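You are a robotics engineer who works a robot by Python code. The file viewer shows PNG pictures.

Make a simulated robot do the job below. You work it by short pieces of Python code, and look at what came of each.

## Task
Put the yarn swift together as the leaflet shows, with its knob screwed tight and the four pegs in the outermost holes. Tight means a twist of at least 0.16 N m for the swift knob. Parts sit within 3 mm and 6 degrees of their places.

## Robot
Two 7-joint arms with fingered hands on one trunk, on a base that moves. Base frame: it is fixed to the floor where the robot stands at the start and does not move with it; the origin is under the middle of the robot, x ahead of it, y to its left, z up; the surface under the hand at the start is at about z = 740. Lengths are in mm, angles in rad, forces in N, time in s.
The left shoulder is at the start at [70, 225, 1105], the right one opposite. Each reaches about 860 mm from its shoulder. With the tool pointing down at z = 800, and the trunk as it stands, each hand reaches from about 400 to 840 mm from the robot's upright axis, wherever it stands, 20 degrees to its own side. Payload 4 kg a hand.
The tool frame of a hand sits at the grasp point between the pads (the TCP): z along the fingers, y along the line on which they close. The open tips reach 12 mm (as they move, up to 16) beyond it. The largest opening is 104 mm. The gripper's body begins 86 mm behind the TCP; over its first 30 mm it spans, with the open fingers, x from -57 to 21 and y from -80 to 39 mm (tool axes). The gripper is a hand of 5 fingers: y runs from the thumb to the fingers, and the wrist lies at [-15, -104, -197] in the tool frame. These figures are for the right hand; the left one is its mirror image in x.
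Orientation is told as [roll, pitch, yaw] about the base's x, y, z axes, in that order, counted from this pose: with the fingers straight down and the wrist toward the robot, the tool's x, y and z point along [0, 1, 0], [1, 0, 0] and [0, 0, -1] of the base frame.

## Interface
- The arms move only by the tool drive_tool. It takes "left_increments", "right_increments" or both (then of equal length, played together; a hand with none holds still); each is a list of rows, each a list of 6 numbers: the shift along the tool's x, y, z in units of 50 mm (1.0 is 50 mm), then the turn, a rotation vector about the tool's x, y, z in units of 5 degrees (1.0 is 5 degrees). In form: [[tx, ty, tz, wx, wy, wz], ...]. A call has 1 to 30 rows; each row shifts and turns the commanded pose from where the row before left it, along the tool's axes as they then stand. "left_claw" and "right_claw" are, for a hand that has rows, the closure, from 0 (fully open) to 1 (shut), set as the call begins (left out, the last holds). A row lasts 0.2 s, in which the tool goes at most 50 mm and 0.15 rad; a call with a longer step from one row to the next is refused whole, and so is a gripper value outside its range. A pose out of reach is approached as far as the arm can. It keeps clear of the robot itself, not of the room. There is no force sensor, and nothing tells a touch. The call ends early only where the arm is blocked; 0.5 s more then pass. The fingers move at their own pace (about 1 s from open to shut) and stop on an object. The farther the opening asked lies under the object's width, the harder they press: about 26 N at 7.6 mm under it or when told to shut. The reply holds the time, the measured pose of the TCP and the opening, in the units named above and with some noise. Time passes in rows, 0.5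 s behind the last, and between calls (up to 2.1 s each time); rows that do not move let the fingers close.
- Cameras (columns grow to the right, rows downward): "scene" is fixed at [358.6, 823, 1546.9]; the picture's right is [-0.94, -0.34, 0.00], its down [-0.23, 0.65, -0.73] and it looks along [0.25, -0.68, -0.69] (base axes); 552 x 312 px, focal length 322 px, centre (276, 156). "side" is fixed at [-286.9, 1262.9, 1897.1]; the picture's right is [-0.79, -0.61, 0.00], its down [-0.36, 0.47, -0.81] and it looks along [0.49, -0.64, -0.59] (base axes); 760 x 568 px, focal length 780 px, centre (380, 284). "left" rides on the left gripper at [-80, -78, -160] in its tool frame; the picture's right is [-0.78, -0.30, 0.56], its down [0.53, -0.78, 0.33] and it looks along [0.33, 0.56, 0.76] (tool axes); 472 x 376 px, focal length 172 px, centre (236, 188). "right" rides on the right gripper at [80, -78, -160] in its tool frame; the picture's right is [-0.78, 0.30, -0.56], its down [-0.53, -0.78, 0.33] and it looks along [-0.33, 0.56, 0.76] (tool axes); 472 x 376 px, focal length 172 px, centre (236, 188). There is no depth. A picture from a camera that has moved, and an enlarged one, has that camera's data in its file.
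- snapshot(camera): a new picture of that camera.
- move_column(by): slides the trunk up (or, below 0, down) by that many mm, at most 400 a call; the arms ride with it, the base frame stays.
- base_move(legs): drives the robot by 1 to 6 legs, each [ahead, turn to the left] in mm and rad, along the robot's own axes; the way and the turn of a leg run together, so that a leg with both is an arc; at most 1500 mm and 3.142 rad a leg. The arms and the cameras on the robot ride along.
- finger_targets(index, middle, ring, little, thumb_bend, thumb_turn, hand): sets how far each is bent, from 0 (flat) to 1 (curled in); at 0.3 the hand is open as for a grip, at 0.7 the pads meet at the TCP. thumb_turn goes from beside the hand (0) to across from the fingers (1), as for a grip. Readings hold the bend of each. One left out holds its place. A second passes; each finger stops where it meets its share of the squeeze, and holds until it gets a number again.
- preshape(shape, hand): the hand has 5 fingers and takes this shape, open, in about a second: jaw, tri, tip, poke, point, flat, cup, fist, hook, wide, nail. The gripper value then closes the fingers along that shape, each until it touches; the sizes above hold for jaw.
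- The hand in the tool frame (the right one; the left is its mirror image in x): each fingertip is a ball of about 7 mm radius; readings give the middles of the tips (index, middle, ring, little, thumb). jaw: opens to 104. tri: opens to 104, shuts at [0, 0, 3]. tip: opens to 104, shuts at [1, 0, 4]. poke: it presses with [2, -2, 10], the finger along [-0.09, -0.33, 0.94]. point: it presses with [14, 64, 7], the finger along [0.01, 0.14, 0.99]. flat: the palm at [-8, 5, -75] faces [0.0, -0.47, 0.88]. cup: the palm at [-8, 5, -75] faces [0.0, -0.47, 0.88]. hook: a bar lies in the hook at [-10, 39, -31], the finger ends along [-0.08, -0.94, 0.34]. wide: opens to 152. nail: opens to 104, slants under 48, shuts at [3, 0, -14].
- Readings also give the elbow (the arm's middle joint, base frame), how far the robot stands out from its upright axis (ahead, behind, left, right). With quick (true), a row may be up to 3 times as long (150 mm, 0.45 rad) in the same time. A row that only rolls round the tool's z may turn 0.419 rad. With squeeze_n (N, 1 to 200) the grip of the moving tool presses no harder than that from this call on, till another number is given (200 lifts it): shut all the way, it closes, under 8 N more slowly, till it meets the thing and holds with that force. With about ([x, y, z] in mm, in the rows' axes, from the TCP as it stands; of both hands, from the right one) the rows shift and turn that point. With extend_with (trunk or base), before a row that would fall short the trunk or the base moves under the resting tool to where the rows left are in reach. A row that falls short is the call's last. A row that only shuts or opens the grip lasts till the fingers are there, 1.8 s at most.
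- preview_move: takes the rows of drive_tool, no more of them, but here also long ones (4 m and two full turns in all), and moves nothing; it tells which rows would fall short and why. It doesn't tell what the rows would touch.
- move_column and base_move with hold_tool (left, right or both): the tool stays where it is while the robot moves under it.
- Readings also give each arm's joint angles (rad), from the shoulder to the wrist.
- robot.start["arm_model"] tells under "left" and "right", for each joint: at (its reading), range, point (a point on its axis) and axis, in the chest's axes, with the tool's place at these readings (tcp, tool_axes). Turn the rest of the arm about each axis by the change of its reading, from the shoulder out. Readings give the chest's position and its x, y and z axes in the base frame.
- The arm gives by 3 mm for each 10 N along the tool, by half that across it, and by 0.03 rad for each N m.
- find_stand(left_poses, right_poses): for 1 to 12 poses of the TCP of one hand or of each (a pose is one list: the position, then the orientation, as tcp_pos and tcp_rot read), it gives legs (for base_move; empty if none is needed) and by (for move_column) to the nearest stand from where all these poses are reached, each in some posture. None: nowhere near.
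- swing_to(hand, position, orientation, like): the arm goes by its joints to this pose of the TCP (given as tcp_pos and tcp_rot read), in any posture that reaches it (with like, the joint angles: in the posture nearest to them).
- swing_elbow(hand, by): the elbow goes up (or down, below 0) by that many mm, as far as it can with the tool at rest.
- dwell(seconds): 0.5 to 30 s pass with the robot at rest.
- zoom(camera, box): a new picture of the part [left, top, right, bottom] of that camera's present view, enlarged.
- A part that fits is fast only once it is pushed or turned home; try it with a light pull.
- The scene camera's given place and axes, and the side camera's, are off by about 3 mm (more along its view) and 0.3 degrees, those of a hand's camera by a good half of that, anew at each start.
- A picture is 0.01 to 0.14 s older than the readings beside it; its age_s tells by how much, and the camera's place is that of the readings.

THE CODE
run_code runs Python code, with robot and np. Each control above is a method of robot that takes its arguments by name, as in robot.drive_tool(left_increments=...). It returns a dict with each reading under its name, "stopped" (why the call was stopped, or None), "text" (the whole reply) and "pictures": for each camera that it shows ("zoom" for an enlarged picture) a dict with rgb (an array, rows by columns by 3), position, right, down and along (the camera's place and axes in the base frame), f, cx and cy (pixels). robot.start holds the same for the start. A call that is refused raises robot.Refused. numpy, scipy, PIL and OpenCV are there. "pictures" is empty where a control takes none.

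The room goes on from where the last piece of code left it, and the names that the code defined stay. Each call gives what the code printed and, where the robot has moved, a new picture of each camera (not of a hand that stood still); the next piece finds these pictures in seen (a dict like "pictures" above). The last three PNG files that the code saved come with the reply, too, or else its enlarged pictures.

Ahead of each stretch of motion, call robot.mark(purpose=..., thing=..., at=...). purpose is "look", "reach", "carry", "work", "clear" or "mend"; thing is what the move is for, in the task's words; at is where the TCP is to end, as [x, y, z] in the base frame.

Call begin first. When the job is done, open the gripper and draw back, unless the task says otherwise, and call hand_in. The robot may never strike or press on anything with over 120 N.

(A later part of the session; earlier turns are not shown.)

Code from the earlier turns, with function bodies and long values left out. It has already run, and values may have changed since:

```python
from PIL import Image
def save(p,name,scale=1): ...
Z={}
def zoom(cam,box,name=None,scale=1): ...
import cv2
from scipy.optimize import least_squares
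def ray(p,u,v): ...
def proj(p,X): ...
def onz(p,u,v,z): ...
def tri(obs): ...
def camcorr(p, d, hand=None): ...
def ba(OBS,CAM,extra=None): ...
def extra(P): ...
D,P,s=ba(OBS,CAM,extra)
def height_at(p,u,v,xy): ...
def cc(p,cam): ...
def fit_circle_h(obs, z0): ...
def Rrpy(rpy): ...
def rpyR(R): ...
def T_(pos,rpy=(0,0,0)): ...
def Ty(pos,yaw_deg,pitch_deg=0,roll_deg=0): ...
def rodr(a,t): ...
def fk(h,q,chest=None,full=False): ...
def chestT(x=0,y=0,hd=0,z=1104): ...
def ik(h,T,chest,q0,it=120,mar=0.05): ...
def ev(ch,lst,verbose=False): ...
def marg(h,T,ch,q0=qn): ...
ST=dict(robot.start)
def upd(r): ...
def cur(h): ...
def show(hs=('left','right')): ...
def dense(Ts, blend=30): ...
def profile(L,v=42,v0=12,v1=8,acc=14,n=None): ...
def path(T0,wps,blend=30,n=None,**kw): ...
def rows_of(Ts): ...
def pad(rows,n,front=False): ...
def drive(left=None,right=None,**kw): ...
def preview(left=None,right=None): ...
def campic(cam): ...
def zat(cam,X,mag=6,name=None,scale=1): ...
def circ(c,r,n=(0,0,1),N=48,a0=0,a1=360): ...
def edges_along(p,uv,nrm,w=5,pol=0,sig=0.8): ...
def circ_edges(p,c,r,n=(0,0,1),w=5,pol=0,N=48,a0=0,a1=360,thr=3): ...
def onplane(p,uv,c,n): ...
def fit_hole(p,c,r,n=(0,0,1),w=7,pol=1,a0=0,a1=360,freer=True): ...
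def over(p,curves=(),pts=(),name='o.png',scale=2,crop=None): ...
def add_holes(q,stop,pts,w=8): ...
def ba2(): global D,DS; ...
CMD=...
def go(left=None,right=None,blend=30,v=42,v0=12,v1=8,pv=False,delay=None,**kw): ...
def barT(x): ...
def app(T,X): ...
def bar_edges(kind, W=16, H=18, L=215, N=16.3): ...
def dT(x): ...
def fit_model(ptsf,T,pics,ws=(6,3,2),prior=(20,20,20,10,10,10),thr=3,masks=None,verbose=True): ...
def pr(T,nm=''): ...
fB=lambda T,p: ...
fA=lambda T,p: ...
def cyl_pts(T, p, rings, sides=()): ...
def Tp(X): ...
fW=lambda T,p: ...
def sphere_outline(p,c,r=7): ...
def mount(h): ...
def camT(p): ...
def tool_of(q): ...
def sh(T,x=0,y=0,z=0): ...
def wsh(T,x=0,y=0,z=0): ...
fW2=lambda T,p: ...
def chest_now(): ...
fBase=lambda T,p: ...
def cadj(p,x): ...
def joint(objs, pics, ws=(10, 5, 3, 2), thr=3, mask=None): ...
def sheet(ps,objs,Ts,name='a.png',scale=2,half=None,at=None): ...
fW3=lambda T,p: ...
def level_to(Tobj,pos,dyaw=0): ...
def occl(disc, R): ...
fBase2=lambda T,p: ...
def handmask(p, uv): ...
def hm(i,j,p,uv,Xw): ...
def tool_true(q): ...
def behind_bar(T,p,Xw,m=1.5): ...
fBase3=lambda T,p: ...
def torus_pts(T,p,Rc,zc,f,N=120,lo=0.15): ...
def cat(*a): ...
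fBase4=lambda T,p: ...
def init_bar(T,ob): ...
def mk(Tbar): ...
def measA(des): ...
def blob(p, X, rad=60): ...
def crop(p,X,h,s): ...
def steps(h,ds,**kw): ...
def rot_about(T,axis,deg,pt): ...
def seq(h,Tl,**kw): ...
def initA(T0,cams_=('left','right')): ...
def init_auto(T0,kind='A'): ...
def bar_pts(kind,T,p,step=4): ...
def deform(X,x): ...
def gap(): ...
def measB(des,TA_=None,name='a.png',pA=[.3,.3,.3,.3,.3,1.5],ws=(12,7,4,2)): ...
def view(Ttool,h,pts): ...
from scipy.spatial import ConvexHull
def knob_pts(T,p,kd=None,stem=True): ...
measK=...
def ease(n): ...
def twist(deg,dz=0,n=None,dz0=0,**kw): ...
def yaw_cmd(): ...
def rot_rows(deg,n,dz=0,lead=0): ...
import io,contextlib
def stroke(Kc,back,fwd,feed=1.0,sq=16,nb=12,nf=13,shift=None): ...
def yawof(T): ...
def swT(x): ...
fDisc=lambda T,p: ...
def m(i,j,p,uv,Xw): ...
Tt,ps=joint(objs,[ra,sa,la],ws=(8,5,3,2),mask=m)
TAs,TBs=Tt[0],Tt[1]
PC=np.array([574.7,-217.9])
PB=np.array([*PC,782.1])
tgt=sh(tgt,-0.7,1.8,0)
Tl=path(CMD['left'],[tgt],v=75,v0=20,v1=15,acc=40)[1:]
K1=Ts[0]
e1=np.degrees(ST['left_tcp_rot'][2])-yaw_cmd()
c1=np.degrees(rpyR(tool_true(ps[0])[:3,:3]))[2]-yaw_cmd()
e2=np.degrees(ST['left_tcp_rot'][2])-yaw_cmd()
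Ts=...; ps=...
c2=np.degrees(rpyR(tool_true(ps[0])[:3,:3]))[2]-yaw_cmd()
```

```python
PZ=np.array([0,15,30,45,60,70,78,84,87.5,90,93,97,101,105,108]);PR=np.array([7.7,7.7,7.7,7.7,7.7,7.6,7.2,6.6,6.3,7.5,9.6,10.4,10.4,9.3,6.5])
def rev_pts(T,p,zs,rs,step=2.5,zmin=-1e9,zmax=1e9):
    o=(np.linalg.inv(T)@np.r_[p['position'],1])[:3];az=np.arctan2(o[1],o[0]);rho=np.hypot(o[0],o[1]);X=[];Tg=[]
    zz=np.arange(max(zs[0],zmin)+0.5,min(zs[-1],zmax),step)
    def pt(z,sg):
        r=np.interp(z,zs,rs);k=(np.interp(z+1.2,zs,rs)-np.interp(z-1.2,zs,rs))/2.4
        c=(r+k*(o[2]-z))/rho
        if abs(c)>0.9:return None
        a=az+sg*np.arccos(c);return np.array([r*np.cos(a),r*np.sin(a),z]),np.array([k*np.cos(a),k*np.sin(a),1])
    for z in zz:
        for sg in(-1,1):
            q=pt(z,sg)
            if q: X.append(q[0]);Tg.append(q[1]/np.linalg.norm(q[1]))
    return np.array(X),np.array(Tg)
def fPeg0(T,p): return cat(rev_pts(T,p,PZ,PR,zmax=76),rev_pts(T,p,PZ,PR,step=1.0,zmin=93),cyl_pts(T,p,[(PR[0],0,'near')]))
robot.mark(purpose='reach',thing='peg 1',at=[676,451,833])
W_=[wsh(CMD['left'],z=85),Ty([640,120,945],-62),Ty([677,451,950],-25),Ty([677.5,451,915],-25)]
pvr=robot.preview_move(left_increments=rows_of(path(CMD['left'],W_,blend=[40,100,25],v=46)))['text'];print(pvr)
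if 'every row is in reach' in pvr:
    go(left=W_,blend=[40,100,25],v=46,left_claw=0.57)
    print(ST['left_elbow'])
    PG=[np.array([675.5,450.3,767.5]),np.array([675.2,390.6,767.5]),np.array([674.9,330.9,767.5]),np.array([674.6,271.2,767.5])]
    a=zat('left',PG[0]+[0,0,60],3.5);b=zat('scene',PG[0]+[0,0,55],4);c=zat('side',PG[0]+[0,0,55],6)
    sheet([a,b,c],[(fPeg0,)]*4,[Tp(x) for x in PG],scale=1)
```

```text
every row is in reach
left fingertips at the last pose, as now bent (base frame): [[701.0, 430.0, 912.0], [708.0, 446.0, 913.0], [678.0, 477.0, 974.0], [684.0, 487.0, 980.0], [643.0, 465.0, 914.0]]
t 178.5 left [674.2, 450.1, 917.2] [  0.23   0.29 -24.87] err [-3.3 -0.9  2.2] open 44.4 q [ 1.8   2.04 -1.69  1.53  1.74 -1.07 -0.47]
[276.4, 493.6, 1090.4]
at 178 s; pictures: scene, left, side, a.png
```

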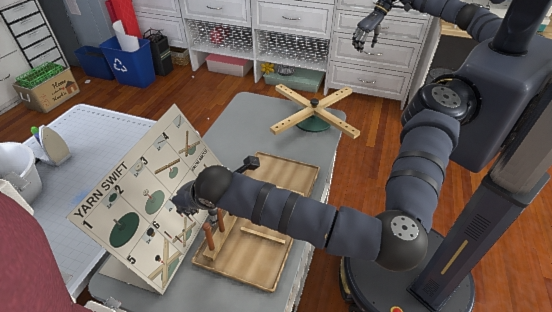

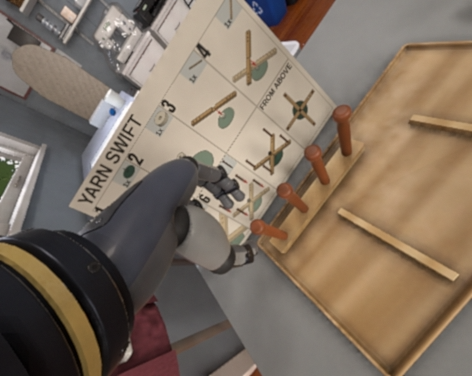

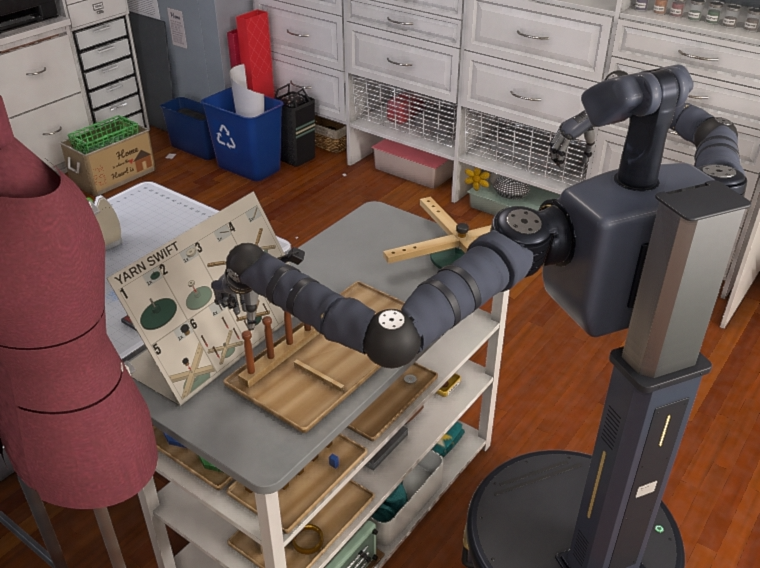

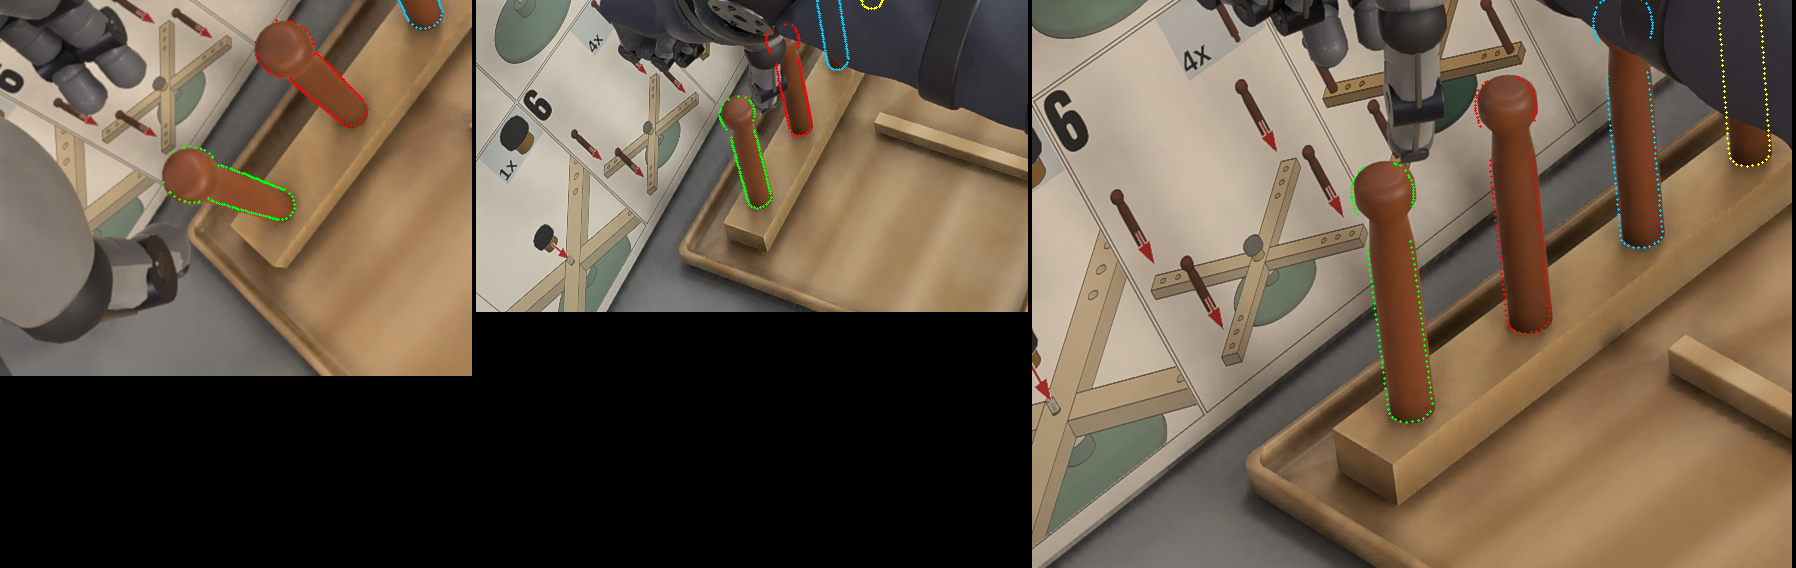

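```python
s2c=camcorr(Z['s2'],D['side']);s2c['raw']=Z['s2'];s2c['cam']='side';s1c=camcorr(Z['s1'],D['side']);s1c['raw']=Z['s1'];s1c['cam']='side'
c2c=camcorr(Z['c2'],D['scene']);c2c['raw']=Z['c2'];c2c['cam']='scene';c1c=camcorr(Z['c1'],D['scene']);c1c['raw']=Z['c1'];c1c['cam']='scene'
a5=zat('left',(PG[2]+PG[3])/2+[0,0,60],3.2)
PZ=np.array([0,15,30,45,60,70,78,84,87.5,90,92,94,97,100,103,105,107]);PR=np.array([7.7,7.7,7.7,7.7,7.7,7.6,7.2,6.6,6.3,6.6,8.5,9.5,10,10,9.6,8.6,6])
TP=[Tp(x) for x in PG]
def pm(i,j,p,uv,Xw):
    if p is not None and j==1 and i>0: return np.zeros(len(uv),bool)
    if j==2 and i>1: return np.zeros(len(uv),bool)
    return hm(i,j,p,uv,Xw)
for it in range(3):
    objs=[(fPeg0,T,[2,2,1,1,1,.01]) for T in TP]
    with contextlib.redirect_stdout(io.StringIO()): TP,pp=joint(objs,[a,b,c,a5,s1c,s2c,c1c,c2c],ws=(6,3,2),mask=pm)
    M=[]
    for p,ids in((pp[0],(0,1)),(pp[2],(0,1)),(pp[3],(2,3)),(pp[5],(3,)),(pp[4],(0,))):
        for i in ids:
            X,Tg=rev_pts(TP[i],p,PZ,PR,step=0.7);uv=proj(p,app(TP[i],X));tg=proj(p,app(TP[i],X+.01*Tg))-uv;nr=np.stack([tg[:,1],-tg[:,0]],1);nr/=np.linalg.norm(nr,axis=1)[:,None]
            e,st=edges_along(p,uv,nr,4);ok=(st>5)&((X[:,2]<78)|(X[:,2]>92));M.append((p,TP[i],X[ok],nr[ok],e[ok]))
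    def df(X,x):
        r=np.hypot(X[:,0],X[:,1]);X=X.copy();X[:,:2]*=(1+np.interp(X[:,2],PZ,x)/r)[:,None];return X
    s=least_squares(lambda x:np.r_[np.concatenate([((proj(p,app(T,df(X,x)))-e)*nr).sum(1) for p,T,X,nr,e in M if len(X)>1]),x*0.7],np.zeros(len(PZ)),loss='cauchy',f_scale=.4)
    PR=PR+s.x
print(PR)
for T in TP: pr(T)
TL=tool_true(pp[0]);print('true-cmd',TL[:3,3]-CMD['left'][:3,3],'shaft at z=63 in tool',app(np.linalg.inv(TL)@TP[0],[0,0,63]))
sheet([pp[0],pp[2]],[(fPeg0,)]*4,TP,scale=2,half=180,at=PG[0]+[0,-20,55])
```

```text
[ 7.85  7.81  7.77  7.76  7.8   7.86  7.55  6.6   6.3   6.6   8.07  9.58 10.33 10.29 10.2   9.07  7.94]
 [673.58 450.76 768.72] roll,pitch,yaw [ 0.4   0.32 -0.  ]
 [673.4  391.08 768.81] roll,pitch,yaw [ 0.4   0.33 -0.  ]
 [673.33 331.38 768.69] roll,pitch,yaw [ 0.34  0.43 -0.  ]
 [673.2  271.7  768.74] roll,pitch,yaw [ 0.38  0.45 -0.  ]
true-cmd [-5.27 -2.58  2.57] shaft at z=63 in tool [[ 2.01  1.61 85.86]]
at 178 s; pictures: a.png
```

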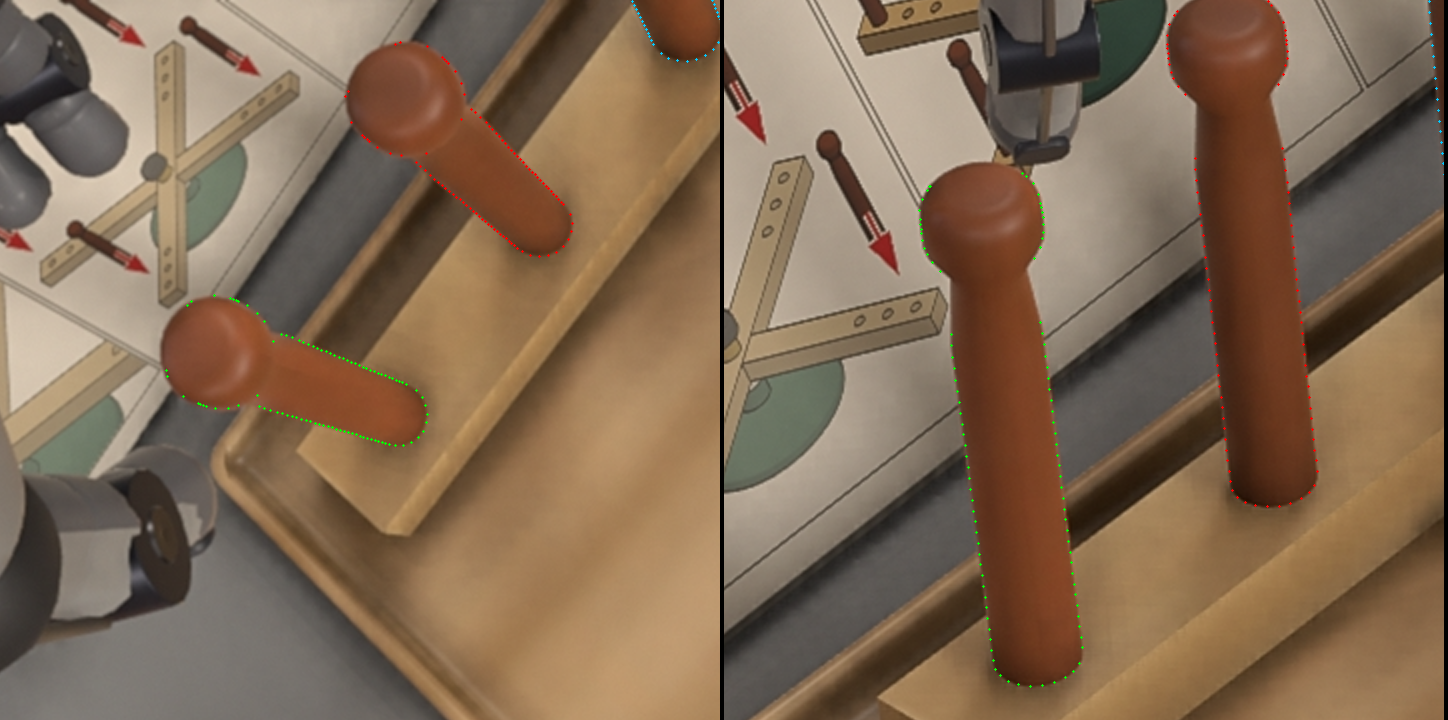

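```python
T=CMD['left']
go(left=[sh(T,1.2,3.3,25),sh(T,1.2,3.3,82.5)],v=24,v1=5,blend=12)
r=drive(left=[[0]*6]*3,left_claw=1.0,squeeze_n=14)
print(ST['left_fingertips'],ST['left_opening'])
def measP(T0,fn,cams_=('left','scene','side'),prior=[2,2,1,2,2,.01],zc=35,ws=(10,6,3,2),name='a.png'):
    X=app(T0,[0,0,zc])[0];pics=[zat(c_,X,{'left':3.5,'scene':6,'side':6,'right':6}[c_]) for c_ in cams_]
    def m(i,j,p,uv,Xw): return (app(np.linalg.inv(T0),Xw)[:,2]<48)|(p['cam']!='left')&(app(np.linalg.inv(T0),Xw)[:,2]<55)
    Tt,pp=joint([(fn,T0,prior)],pics,ws=ws,mask=m);pr(Tt[0],'peg')
    TLt=tool_true(pp[0]);G=np.linalg.inv(TLt)@Tt[0];print('true-cmd',TLt[:3,3]-CMD['left'][:3,3],'shoulder in hand',G[:3,3],'tilt',np.degrees([G[0,2],G[1,2]]))
    sheet(pp,[(fn,)],Tt,half=150,at=X,scale=2,name=name);return Tt[0],pp,G
Tg1,pp,GP=measP(TP[0],fPeg0)
```

```text
t 179.9 left [678.8, 450.6, 835.2] [  0.23   0.29 -24.87] err [-2.2 -0.1  2.7] open 44.4 q [ 1.86  2.03 -1.97  1.48  1.78 -0.85 -0.56]
[[-9.7, 5.9, 3.8], [8.3, 8.9, 3.9], [24.3, -5.8, -64.6], [35.7, -7.1, -69.4], [-0.3, -13.9, 3.0]] 5.7
[(0, 'left', 45, 0.19), (0, 'scene', 50, 0.03), (0, 'side', 51, 0.15)]
cam adj {'left': [0.23, -1.01, -0.12, -0.07, -0.01, -0.03], 'scene': [-0.02, 0.01, -0.01, 0.0, 0.0, -0.0], 'side': [0.02, 0.01, 0.01, 0.0, -0.0, 0.0]}
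peg [673.12 451.02 768.88] roll,pitch,yaw [ 0.73  0.83 -0.01]
true-cmd [-4.29 -1.71  0.2 ] shoulder in hand [ 0.12 -3.82 63.84] tilt [-0.25  0.74]
at 183 s; pictures: scene, left, side, a.png
```

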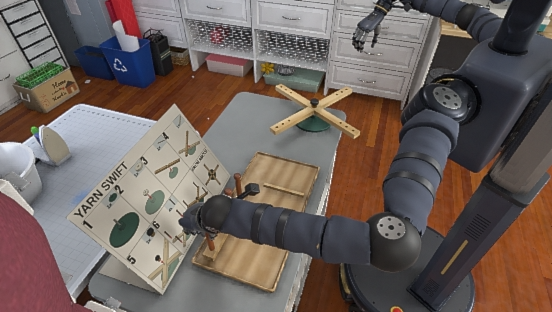

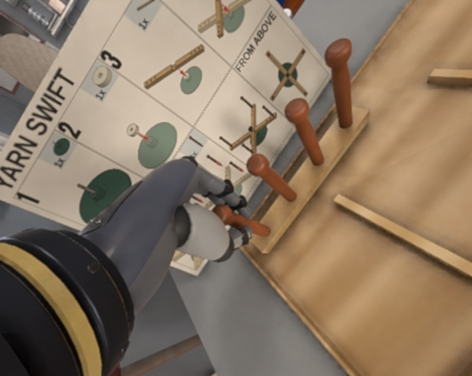

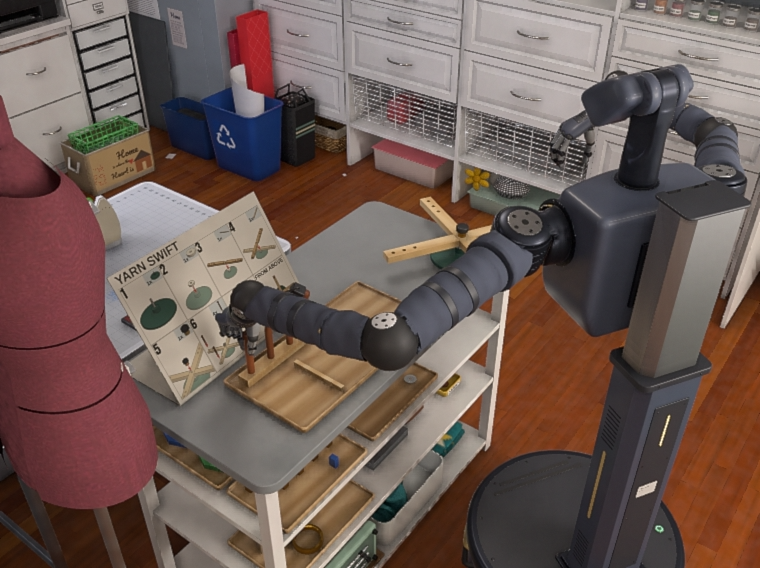

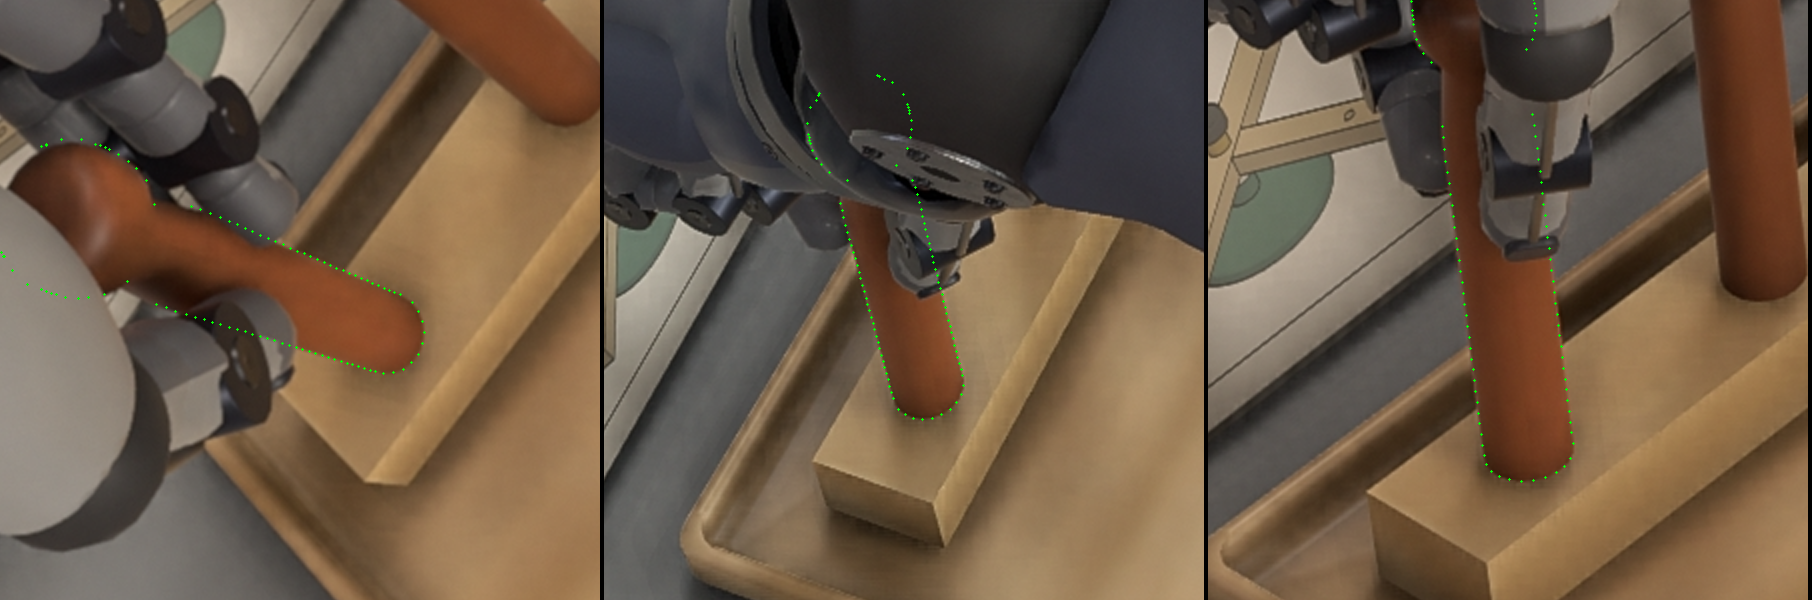

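```python
robot.mark(purpose='carry',thing='peg 1',at=[678,451,875])
go(left=[wsh(CMD['left'],z=40)],v=10,v0=3,v1=5)
print(ST['left_fingertips'],ST['left_opening'])
Tg1,pp,GP=measP(wsh(Tg1,z=40),fPeg0,zc=15)
```

```text
t 184.3 left [678.5, 450.3, 873.4] [  0.23   0.29 -24.87] err [-2.5 -0.4  0.9] open 5.7 q [ 1.82  2.03 -1.83  1.51  1.76 -0.95 -0.52]
[[-9.7, 5.9, 3.8], [8.3, 8.9, 3.9], [25.4, -4.0, -65.3], [36.8, -5.4, -70.6], [-0.3, -13.2, 3.3]] 5.7
[(0, 'left', 46, 0.2), (0, 'scene', 46, 0.24), (0, 'side', 51, 0.24)]
cam adj {'left': [-0.49, -0.7, 0.01, -0.08, 0.02, -0.01], 'scene': [0.01, 0.01, -0.01, 0.0, 0.0, 0.0], 'side': [0.01, -0.01, 0.01, -0.0, -0.0, -0.0]}
peg [672.28 452.41 808.67] roll,pitch,yaw [ 1.16  1.2  -0.01]
true-cmd [-4.53 -1.29  0.38] shoulder in hand [ 0.67 -4.72 64.24] tilt [-0.33  1.25]
at 184 s; pictures: scene, left, side, a.png
```

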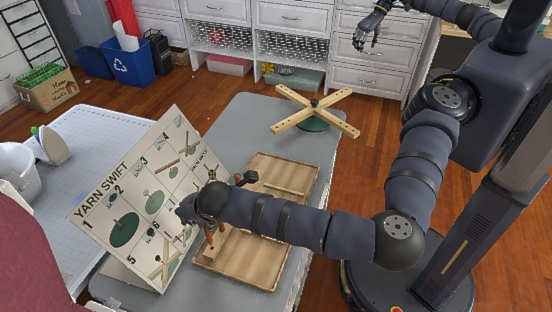

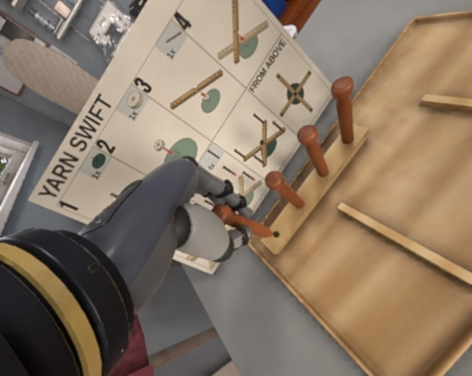

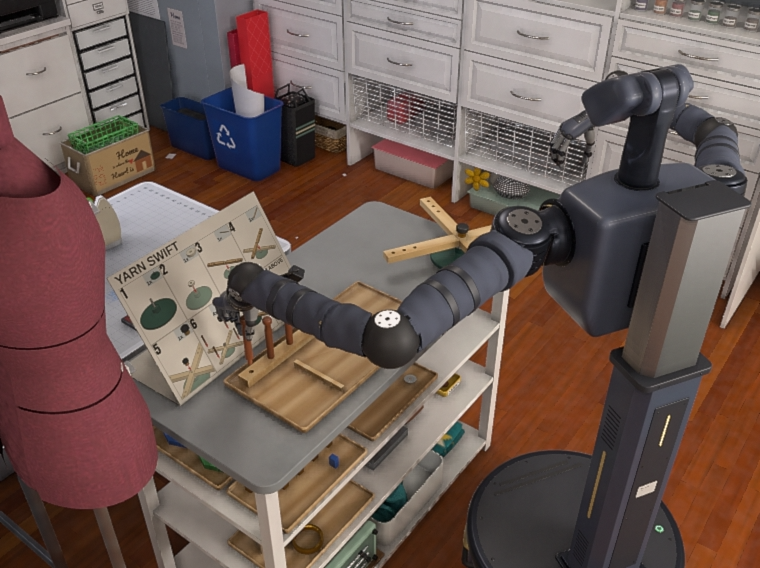

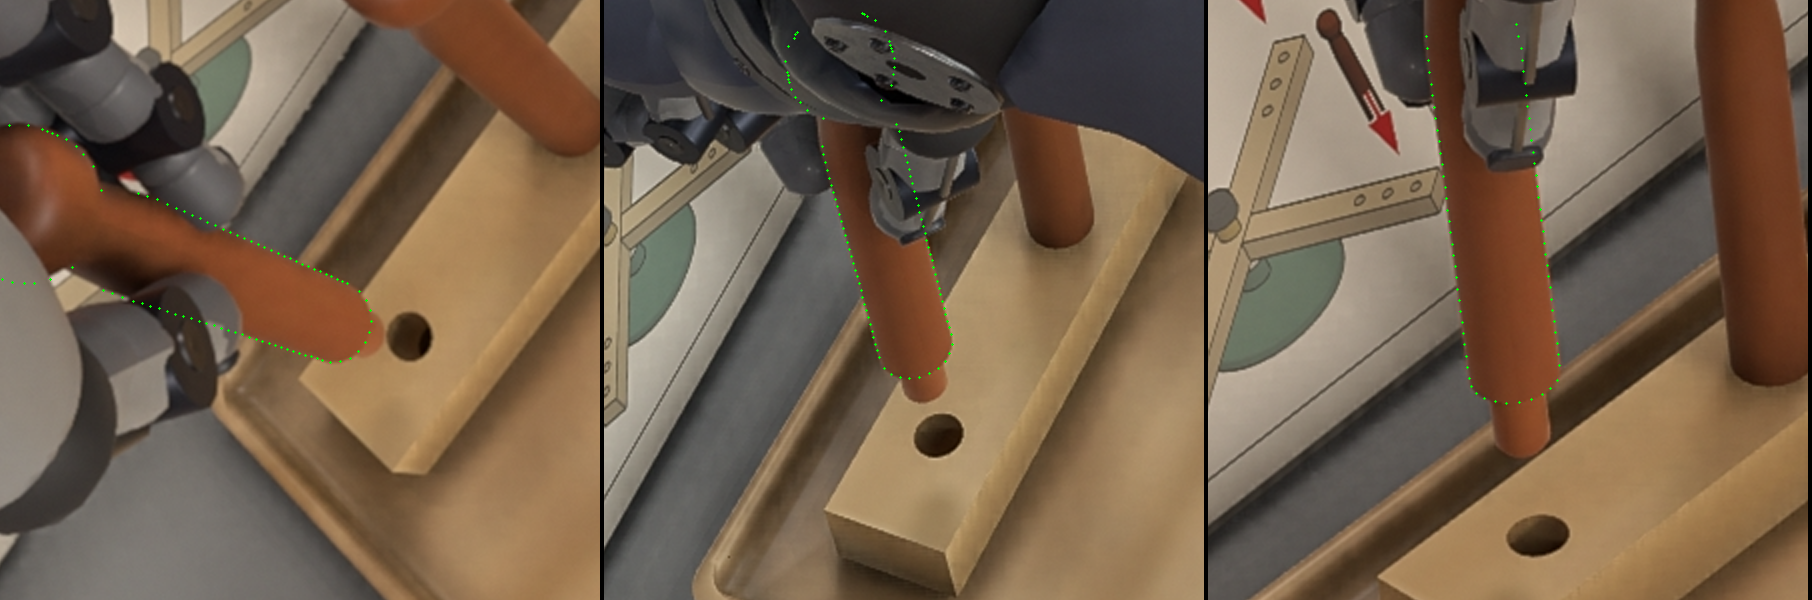

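```python
pr_,pl_=4.8,14.0
def pin_pts(T,p):
    S,Sg=cyl_pts(T,p,[(pr_,-pl_,'near')],[(pr_,-pl_+.5,pr_,-1)])
    if len(S)==0: return S,Sg
    h=ConvexHull(proj(p,app(T,circ([0,0,0],PR[0],N=24))));ok=(proj(p,app(T,S))@h.equations[:,:2].T+h.equations[:,2]).max(1)>1.5
    o=(np.linalg.inv(T)@np.r_[p['position'],1])[:3];t=(0-o[2])/(S[:,2]-o[2]);Q=o+(S-o)*t[:,None]
    ok&=(Q[:,:2]@o[:2]>0)
    return S[ok],Sg[ok]
for it in range(3):
    M=[]
    for p in pp:
        X,Tg=pin_pts(Tg1,p)
        if len(X)<2:continue
        uv=proj(p,app(Tg1,X));tg=proj(p,app(Tg1,X+.01*Tg))-uv;nr=np.stack([tg[:,1],-tg[:,0]],1);nr/=np.linalg.norm(nr,axis=1)[:,None]
        e,st=edges_along(p,uv,nr,4);ok=st>4;M.append((p,X[ok],nr[ok],e[ok]))
    s=least_squares(lambda x:np.concatenate([((proj(p,app(Tg1,X*[1+x[0]/pr_,1+x[0]/pr_,1+x[1]/pl_]))-e)*nr).sum(1) for p,X,nr,e in M if len(X)>1]),[0,0],loss='cauchy',f_scale=.4);pr_+=s.x[0];pl_+=s.x[1]
print('pin r, length',pr_,pl_,np.median(np.abs(s.fun)))
fPeg=lambda T,p:cat(fPeg0(T,p),pin_pts(T,p))
Image.fromarray(cv2.resize(over(pp[2],[app(Tg1,pin_pts(Tg1,pp[2])[0])],name=None,scale=6,crop=tuple((np.r_[proj(pp[2],app(Tg1,[0,0,-8])[0])-40,proj(pp[2],app(Tg1,[0,0,-8])[0])+40]).astype(int))),(480,480))).save('b.png')
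def holes_(): return {'H1':(0,194.3),'H2':(1,194.3),'H3':(0,-194.3),'H4':(1,-194.3)}
def hole(n):
    i,y=holes_()[n];return app((TAs,TBs)[i],[0,y,0])[0]
def peg_target(n,yaw,G,h,off=(0,0,0)):
    T=Ty([0,0,0],yaw);Pg=T@G;Pl=level_to(Pg,hole(n)+[0,0,h]);return wsh(Pl@np.linalg.inv(G),*(-np.array(off)))
tgt=peg_target('H3',-72,GP,16+14,off=(-2,-1,0))
W_=[wsh(CMD['left'],-25,5,75),Ty([570,130,965],-42),Ty([500,-250,955],-65),wsh(tgt,z=30),tgt]
bl=[35,100,60,22]
pvr=robot.preview_move(left_increments=rows_of(path(CMD['left'],W_,blend=bl,v=46,v1=6)))['text'];print(tgt[:3,3],pvr)
```

```text
pin r, length 4.678037336158697 14.566979769212214 0.47810202836530924
[ 482.13 -389.93  903.83] every row is in reach
left fingertips at the last pose, as now bent (base frame): [[476.0, -399.0, 897.0], [494.0, -396.0, 897.0], [505.0, -378.0, 967.0], [516.0, -373.0, 972.0], [479.0, -378.0, 898.0]]
at 184 s; pictures: scene, side, b.png
```

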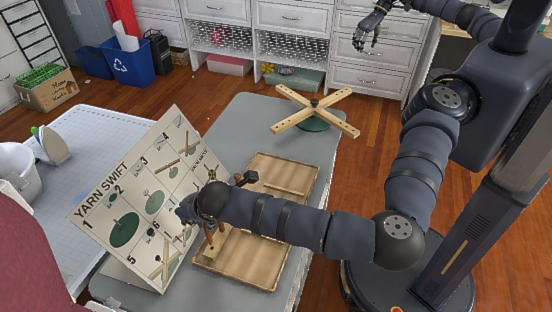

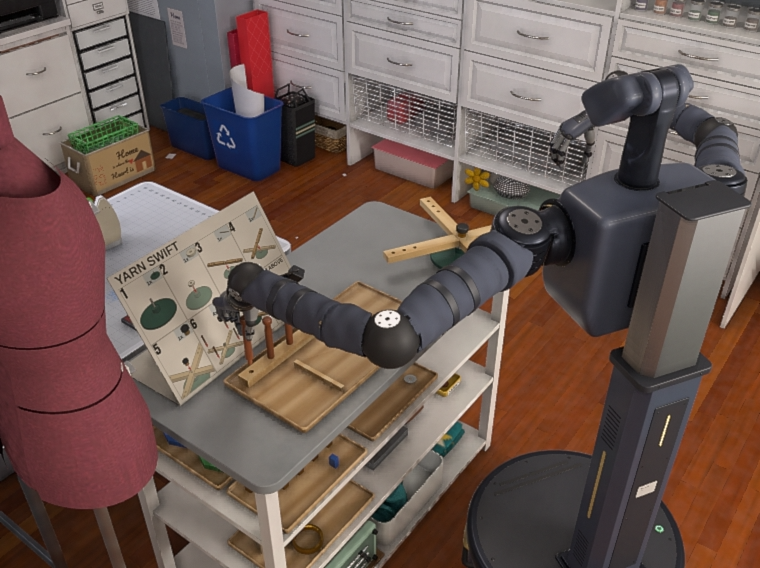

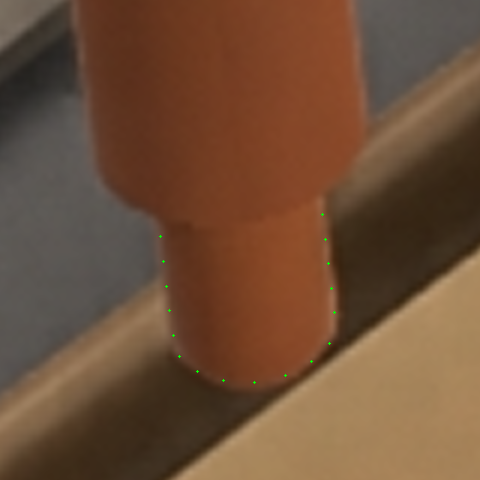

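```python
pr_=4.8;pl_=14.6
W_[0]=wsh(CMD['left'],-35,5,85)
robot.mark(purpose='carry',thing='peg 1',at=[482,-390,874])
go(left=W_,blend=bl,v=46,v0=10,v1=6)
def measH(n,T0,name='a.png',prior=[3,3,2,4,4,.01],ws=(14,8,4,2),fixed=(),seated=False):
    global TAs,TBs
    i,y=holes_()[n];Tb=(TAs,TBs)[i];H=hole(n);sg=np.sign(y)
    pics=[zat('left',H+[0,0,35],4),zat('right',H+[0,0,30],6),zat('left',app(Tb,[0,sg*150,0])[0],3),zat('left',PB+[0,0,27],3),zat('right',PB+[0,0,27],5)]+[zat(c_,H+[0,0,30],6) for c_ in fixed]
    def hid(p,Xw,T,z0=-15,z1=108,r=11):
        Ti=np.linalg.inv(T);o=app(Ti,p['position'])[0];X=app(Ti,Xw);d=X-o
        t=np.clip(-(d[:,:2]@o[:2])/np.maximum((d[:,:2]**2).sum(1),1e-9),0,1);Q=o+d*t[:,None]
        zc=np.clip(Q[:,2],z0,z1);t=np.clip((zc-o[2])/d[:,2],0,1);Q=o+d*t[:,None]
        return np.hypot(Q[:,0],Q[:,1])<np.where(Q[:,2]<-1,6.0,9.5)
    def m(k,j,p,uv,Xw):
        if k==0:
            zl=app(np.linalg.inv(T0),Xw)[:,2]
            ok=(zl<48)|((zl>92)&(p['cam']=='left')&(np.linalg.norm(uv-proj(p,app(T0,[0,0,100])[0]),axis=1)>0)&handmask_thumb(p,uv))
            ok&=Xw[:,2]>H[2]+0.3
            return ok&(j in(0,1) or j>4)
        ok=hm(k,j,p,uv,Xw)&~hid(p,Xw,T0)&(np.linalg.norm(Xw[:,:2]-PC,axis=1)>45)
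        return ok
    objs=[(fPeg,T0,prior),((fA,fB)[i],Tb,[.3,.3,.4,1,1,3]),((fB,fA)[i],(TBs,TAs)[i],[.3,.3,.4,1,1,3])]
    Ts,ps=joint(objs,pics,ws=ws,mask=m)
    if i==0:TAs,TBs=Ts[1],Ts[2]
    else:TBs,TAs=Ts[1],Ts[2]
    pr(Ts[0],'peg');pr(TAs,'A');pr(TBs,'B');print('tip - hole',app(Ts[0],[0,0,-15])[0]-hole(n))
    TLt=tool_true(ps[0]);G=np.linalg.inv(TLt)@Ts[0];print('true-cmd',TLt[:3,3]-CMD['left'][:3,3],'shoulder in hand',G[:3,3],'tilt',np.degrees([G[0,2],G[1,2]]))
    sheet(ps[:2]+ps[5:],objs[:2],Ts[:2],half=150,at=H+[0,0,25],scale=2,name=name);return Ts[0],ps,G
def handmask_thumb(p,uv):
    r=p['raw'];u=236+(uv[:,0]-r['cx'])*172/r['f'];v=188+(uv[:,1]-r['cy'])*172/r['f'];return v<212
T0=tool_of(zat('left',hole('H3'),2))@GP
Tg1,ps,GP=measH('H3',T0)
```

```text
t 190.0 left [480.2, -390.1, 901.7] [ -0.46  -0.86 -71.62] err [-1.9 -0.2 -2.1] open 6.3 q [ 1.53  0.13 -1.61  1.45  1.12 -0.99  0.74]
[(0, 'left', 55, 0.21), (1, 'left', 102, 0.13), (0, 'right', 59, 0.18), (1, 'right', 131, 0.08), (1, 'left', 148, 0.15), (2, 'left', 23, 0.03), (1, 'left', 109, 0.14), (2, 'left', 185, 0.19), (1, 'right', 83, 0.32), (2, 'right', 117, 0.05)]
cam adj {'left': [-0.36, -1.71, -0.52, -0.05, -0.01, -0.01], 'right': [-0.33, 1.65, -0.02, -0.02, 0.13, 0.06]}
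peg [ 479.53 -387.03  835.59] roll,pitch,yaw [  1.59   0.95 -46.84]
A [ 574.28 -218.02  809.62] roll,pitch,yaw [  0.29   0.06 -29.17]
B [ 574.49 -218.34  809.26] roll,pitch,yaw [-0.12  0.18 60.93]
tip - hole [-0.15  1.13 11.16]
true-cmd [-2.79 -1.75 -2.73] shoulder in hand [ 2.27 -5.41 65.41] tilt [-0.75  2.76]
at 190 s; pictures: scene, left, side, a.png
```

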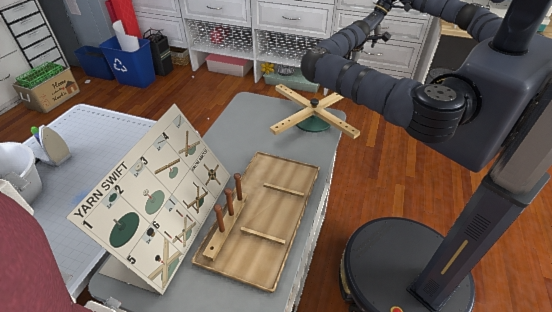

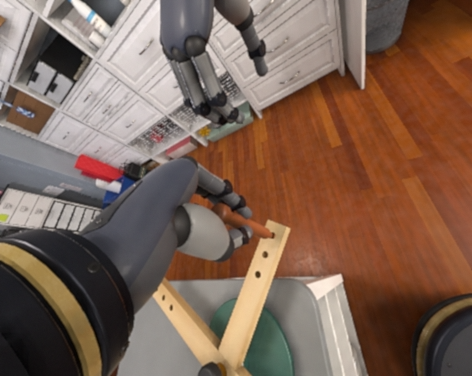

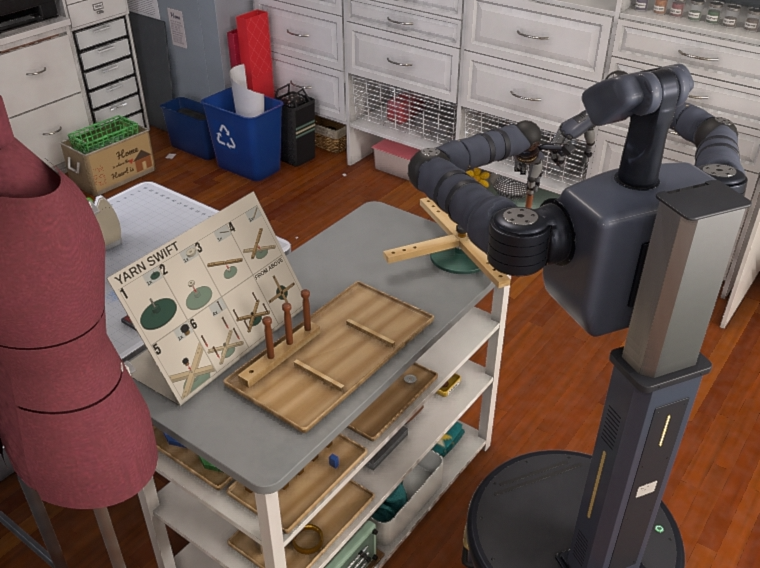

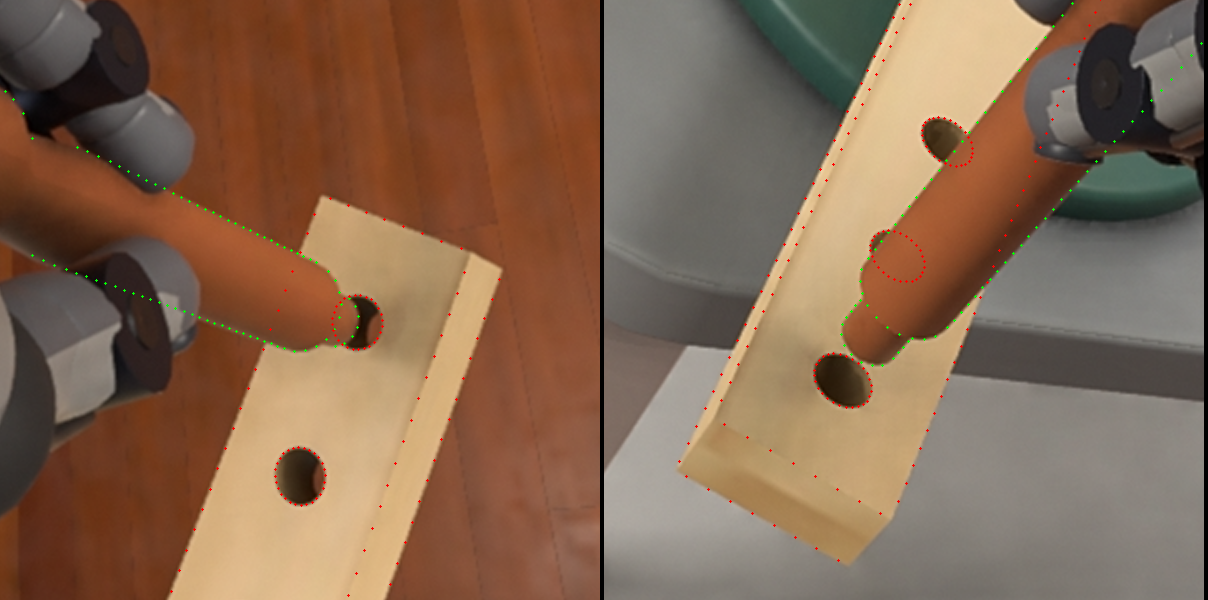

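```python
def align(n,Tpeg,h):
    des=level_to(Tpeg,hole(n)+[0,0,15+h]);return des,des@np.linalg.inv(Tpeg)@CMD['left']
des,tgt=align('H3',Tg1,2.0)
seq('left',[wsh(tgt,z=6),wsh(tgt,z=2.5),tgt])
Tg1,ps,GP=measH('H3',des,ws=(10,6,3,2))
```

```text
t 191.1 left [481.1, -387.8, 892.0] [ -0.52  -2.92 -71.79] err [-0.6  0.6 -2.7] open 7.0
[(0, 'left', 61, 0.21), (1, 'left', 66, 0.04), (0, 'right', 58, 0.21), (1, 'right', 116, 0.11), (2, 'right', 3, 0.27), (1, 'left', 119, 0.22), (2, 'left', 17, 0.02), (1, 'left', 105, 0.23), (2, 'left', 168, 0.18), (1, 'right', 79, 0.19), (2, 'right', 121, 0.02)]
cam adj {'left': [-0.59, -2.08, 0.05, -0.07, 0.05, 0.03], 'right': [-0.62, 1.64, -0.28, 0.01, 0.07, 0.04]}
peg [ 479.78 -388.94  825.8 ] roll,pitch,yaw [ -0.38  -0.52 -46.83]
A [ 574.26 -217.91  809.44] roll,pitch,yaw [  0.28   0.02 -29.15]
B [ 574.56 -218.42  809.48] roll,pitch,yaw [-0.24  0.3  61.14]
tip - hole [ 0.15 -1.51  1.42]
true-cmd [-2.06 -2.42 -3.66] shoulder in hand [ 1.16 -5.02 65.11] tilt [-0.08  2.29]
at 191 s; pictures: scene, left, side, a.png
```

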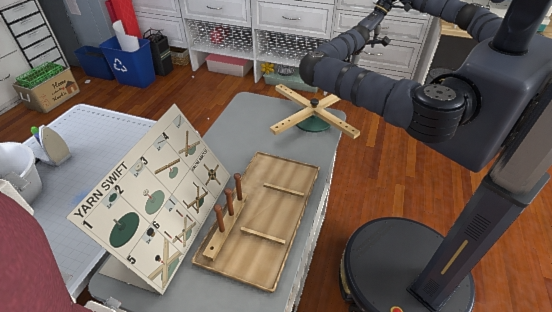

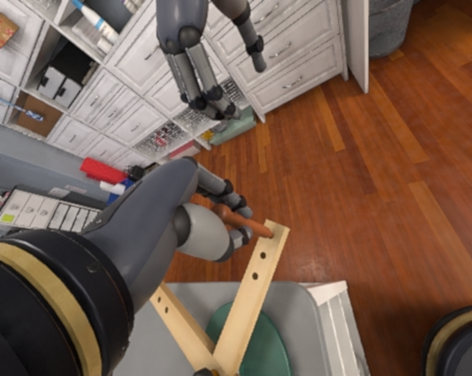

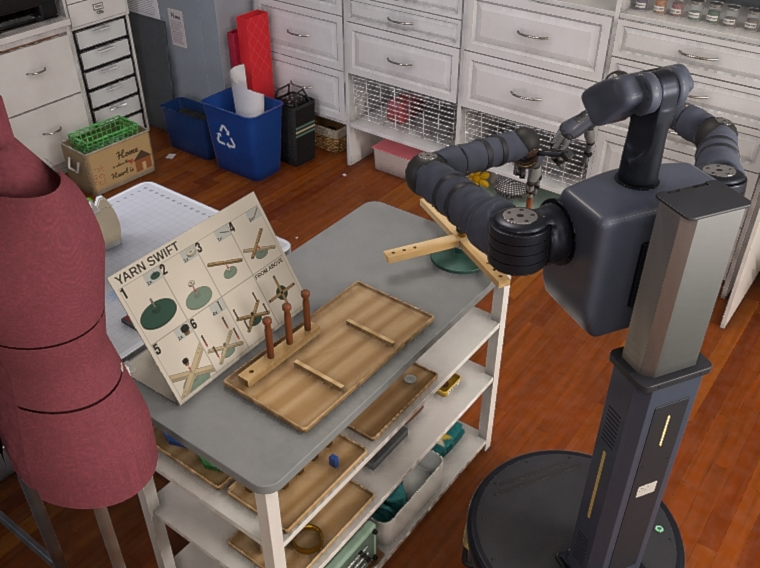

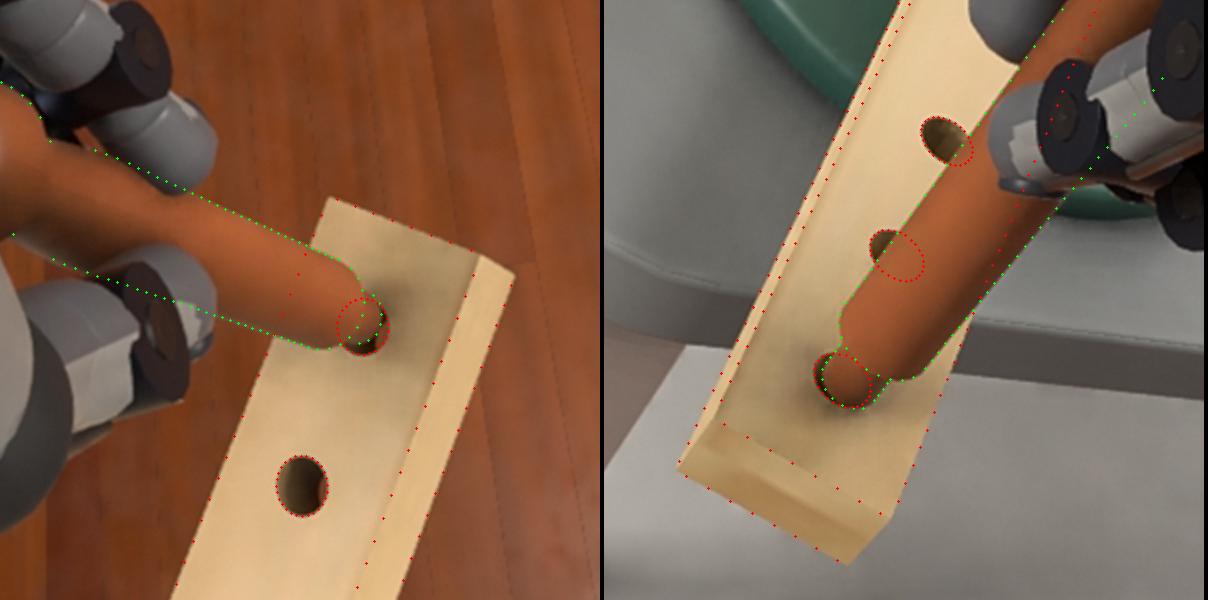

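```python
d=hole('H3')-app(Tg1,[0,0,-15])[0]
steps('left',[(d[0],d[1],0),(0,0,-1),(0,0,-2.5),(0,0,-3)])
Tg1,ps,GP=measH('H3',wsh(Tg1,d[0],d[1],-6.3),ws=(10,6,3,2))
```

```text
t 192.2 left [483.0, -388.1, 885.9] [ -0.52  -2.92 -71.79] err [ 1.4 -1.2 -2.3] open 6.2
[(0, 'left', 57, 0.24), (1, 'left', 61, 0.04), (0, 'right', 50, 0.21), (1, 'right', 107, 0.16), (1, 'left', 116, 0.2), (2, 'left', 13, 0.02), (1, 'left', 98, 0.23), (2, 'left', 163, 0.21), (1, 'right', 84, 0.24), (2, 'right', 119, 0.04)]
cam adj {'left': [-0.15, -1.07, 0.08, -0.06, -0.03, 0.08], 'right': [-0.52, 1.52, -0.36, 0.07, 0.1, 0.03]}
peg [ 480.07 -387.29  819.38] roll,pitch,yaw [  0.26  -0.54 -46.83]
A [ 574.28 -217.93  809.2 ] roll,pitch,yaw [  0.31  -0.11 -29.17]
B [ 574.55 -218.42  809.74] roll,pitch,yaw [-0.27  0.42 61.22]
tip - hole [ 0.36  0.24 -5.19]
true-cmd [-1.67 -2.64 -3.33] shoulder in hand [ 1.32 -5.28 65.35] tilt [0.21 2.79]
at 192 s; pictures: scene, left, side, a.png
```

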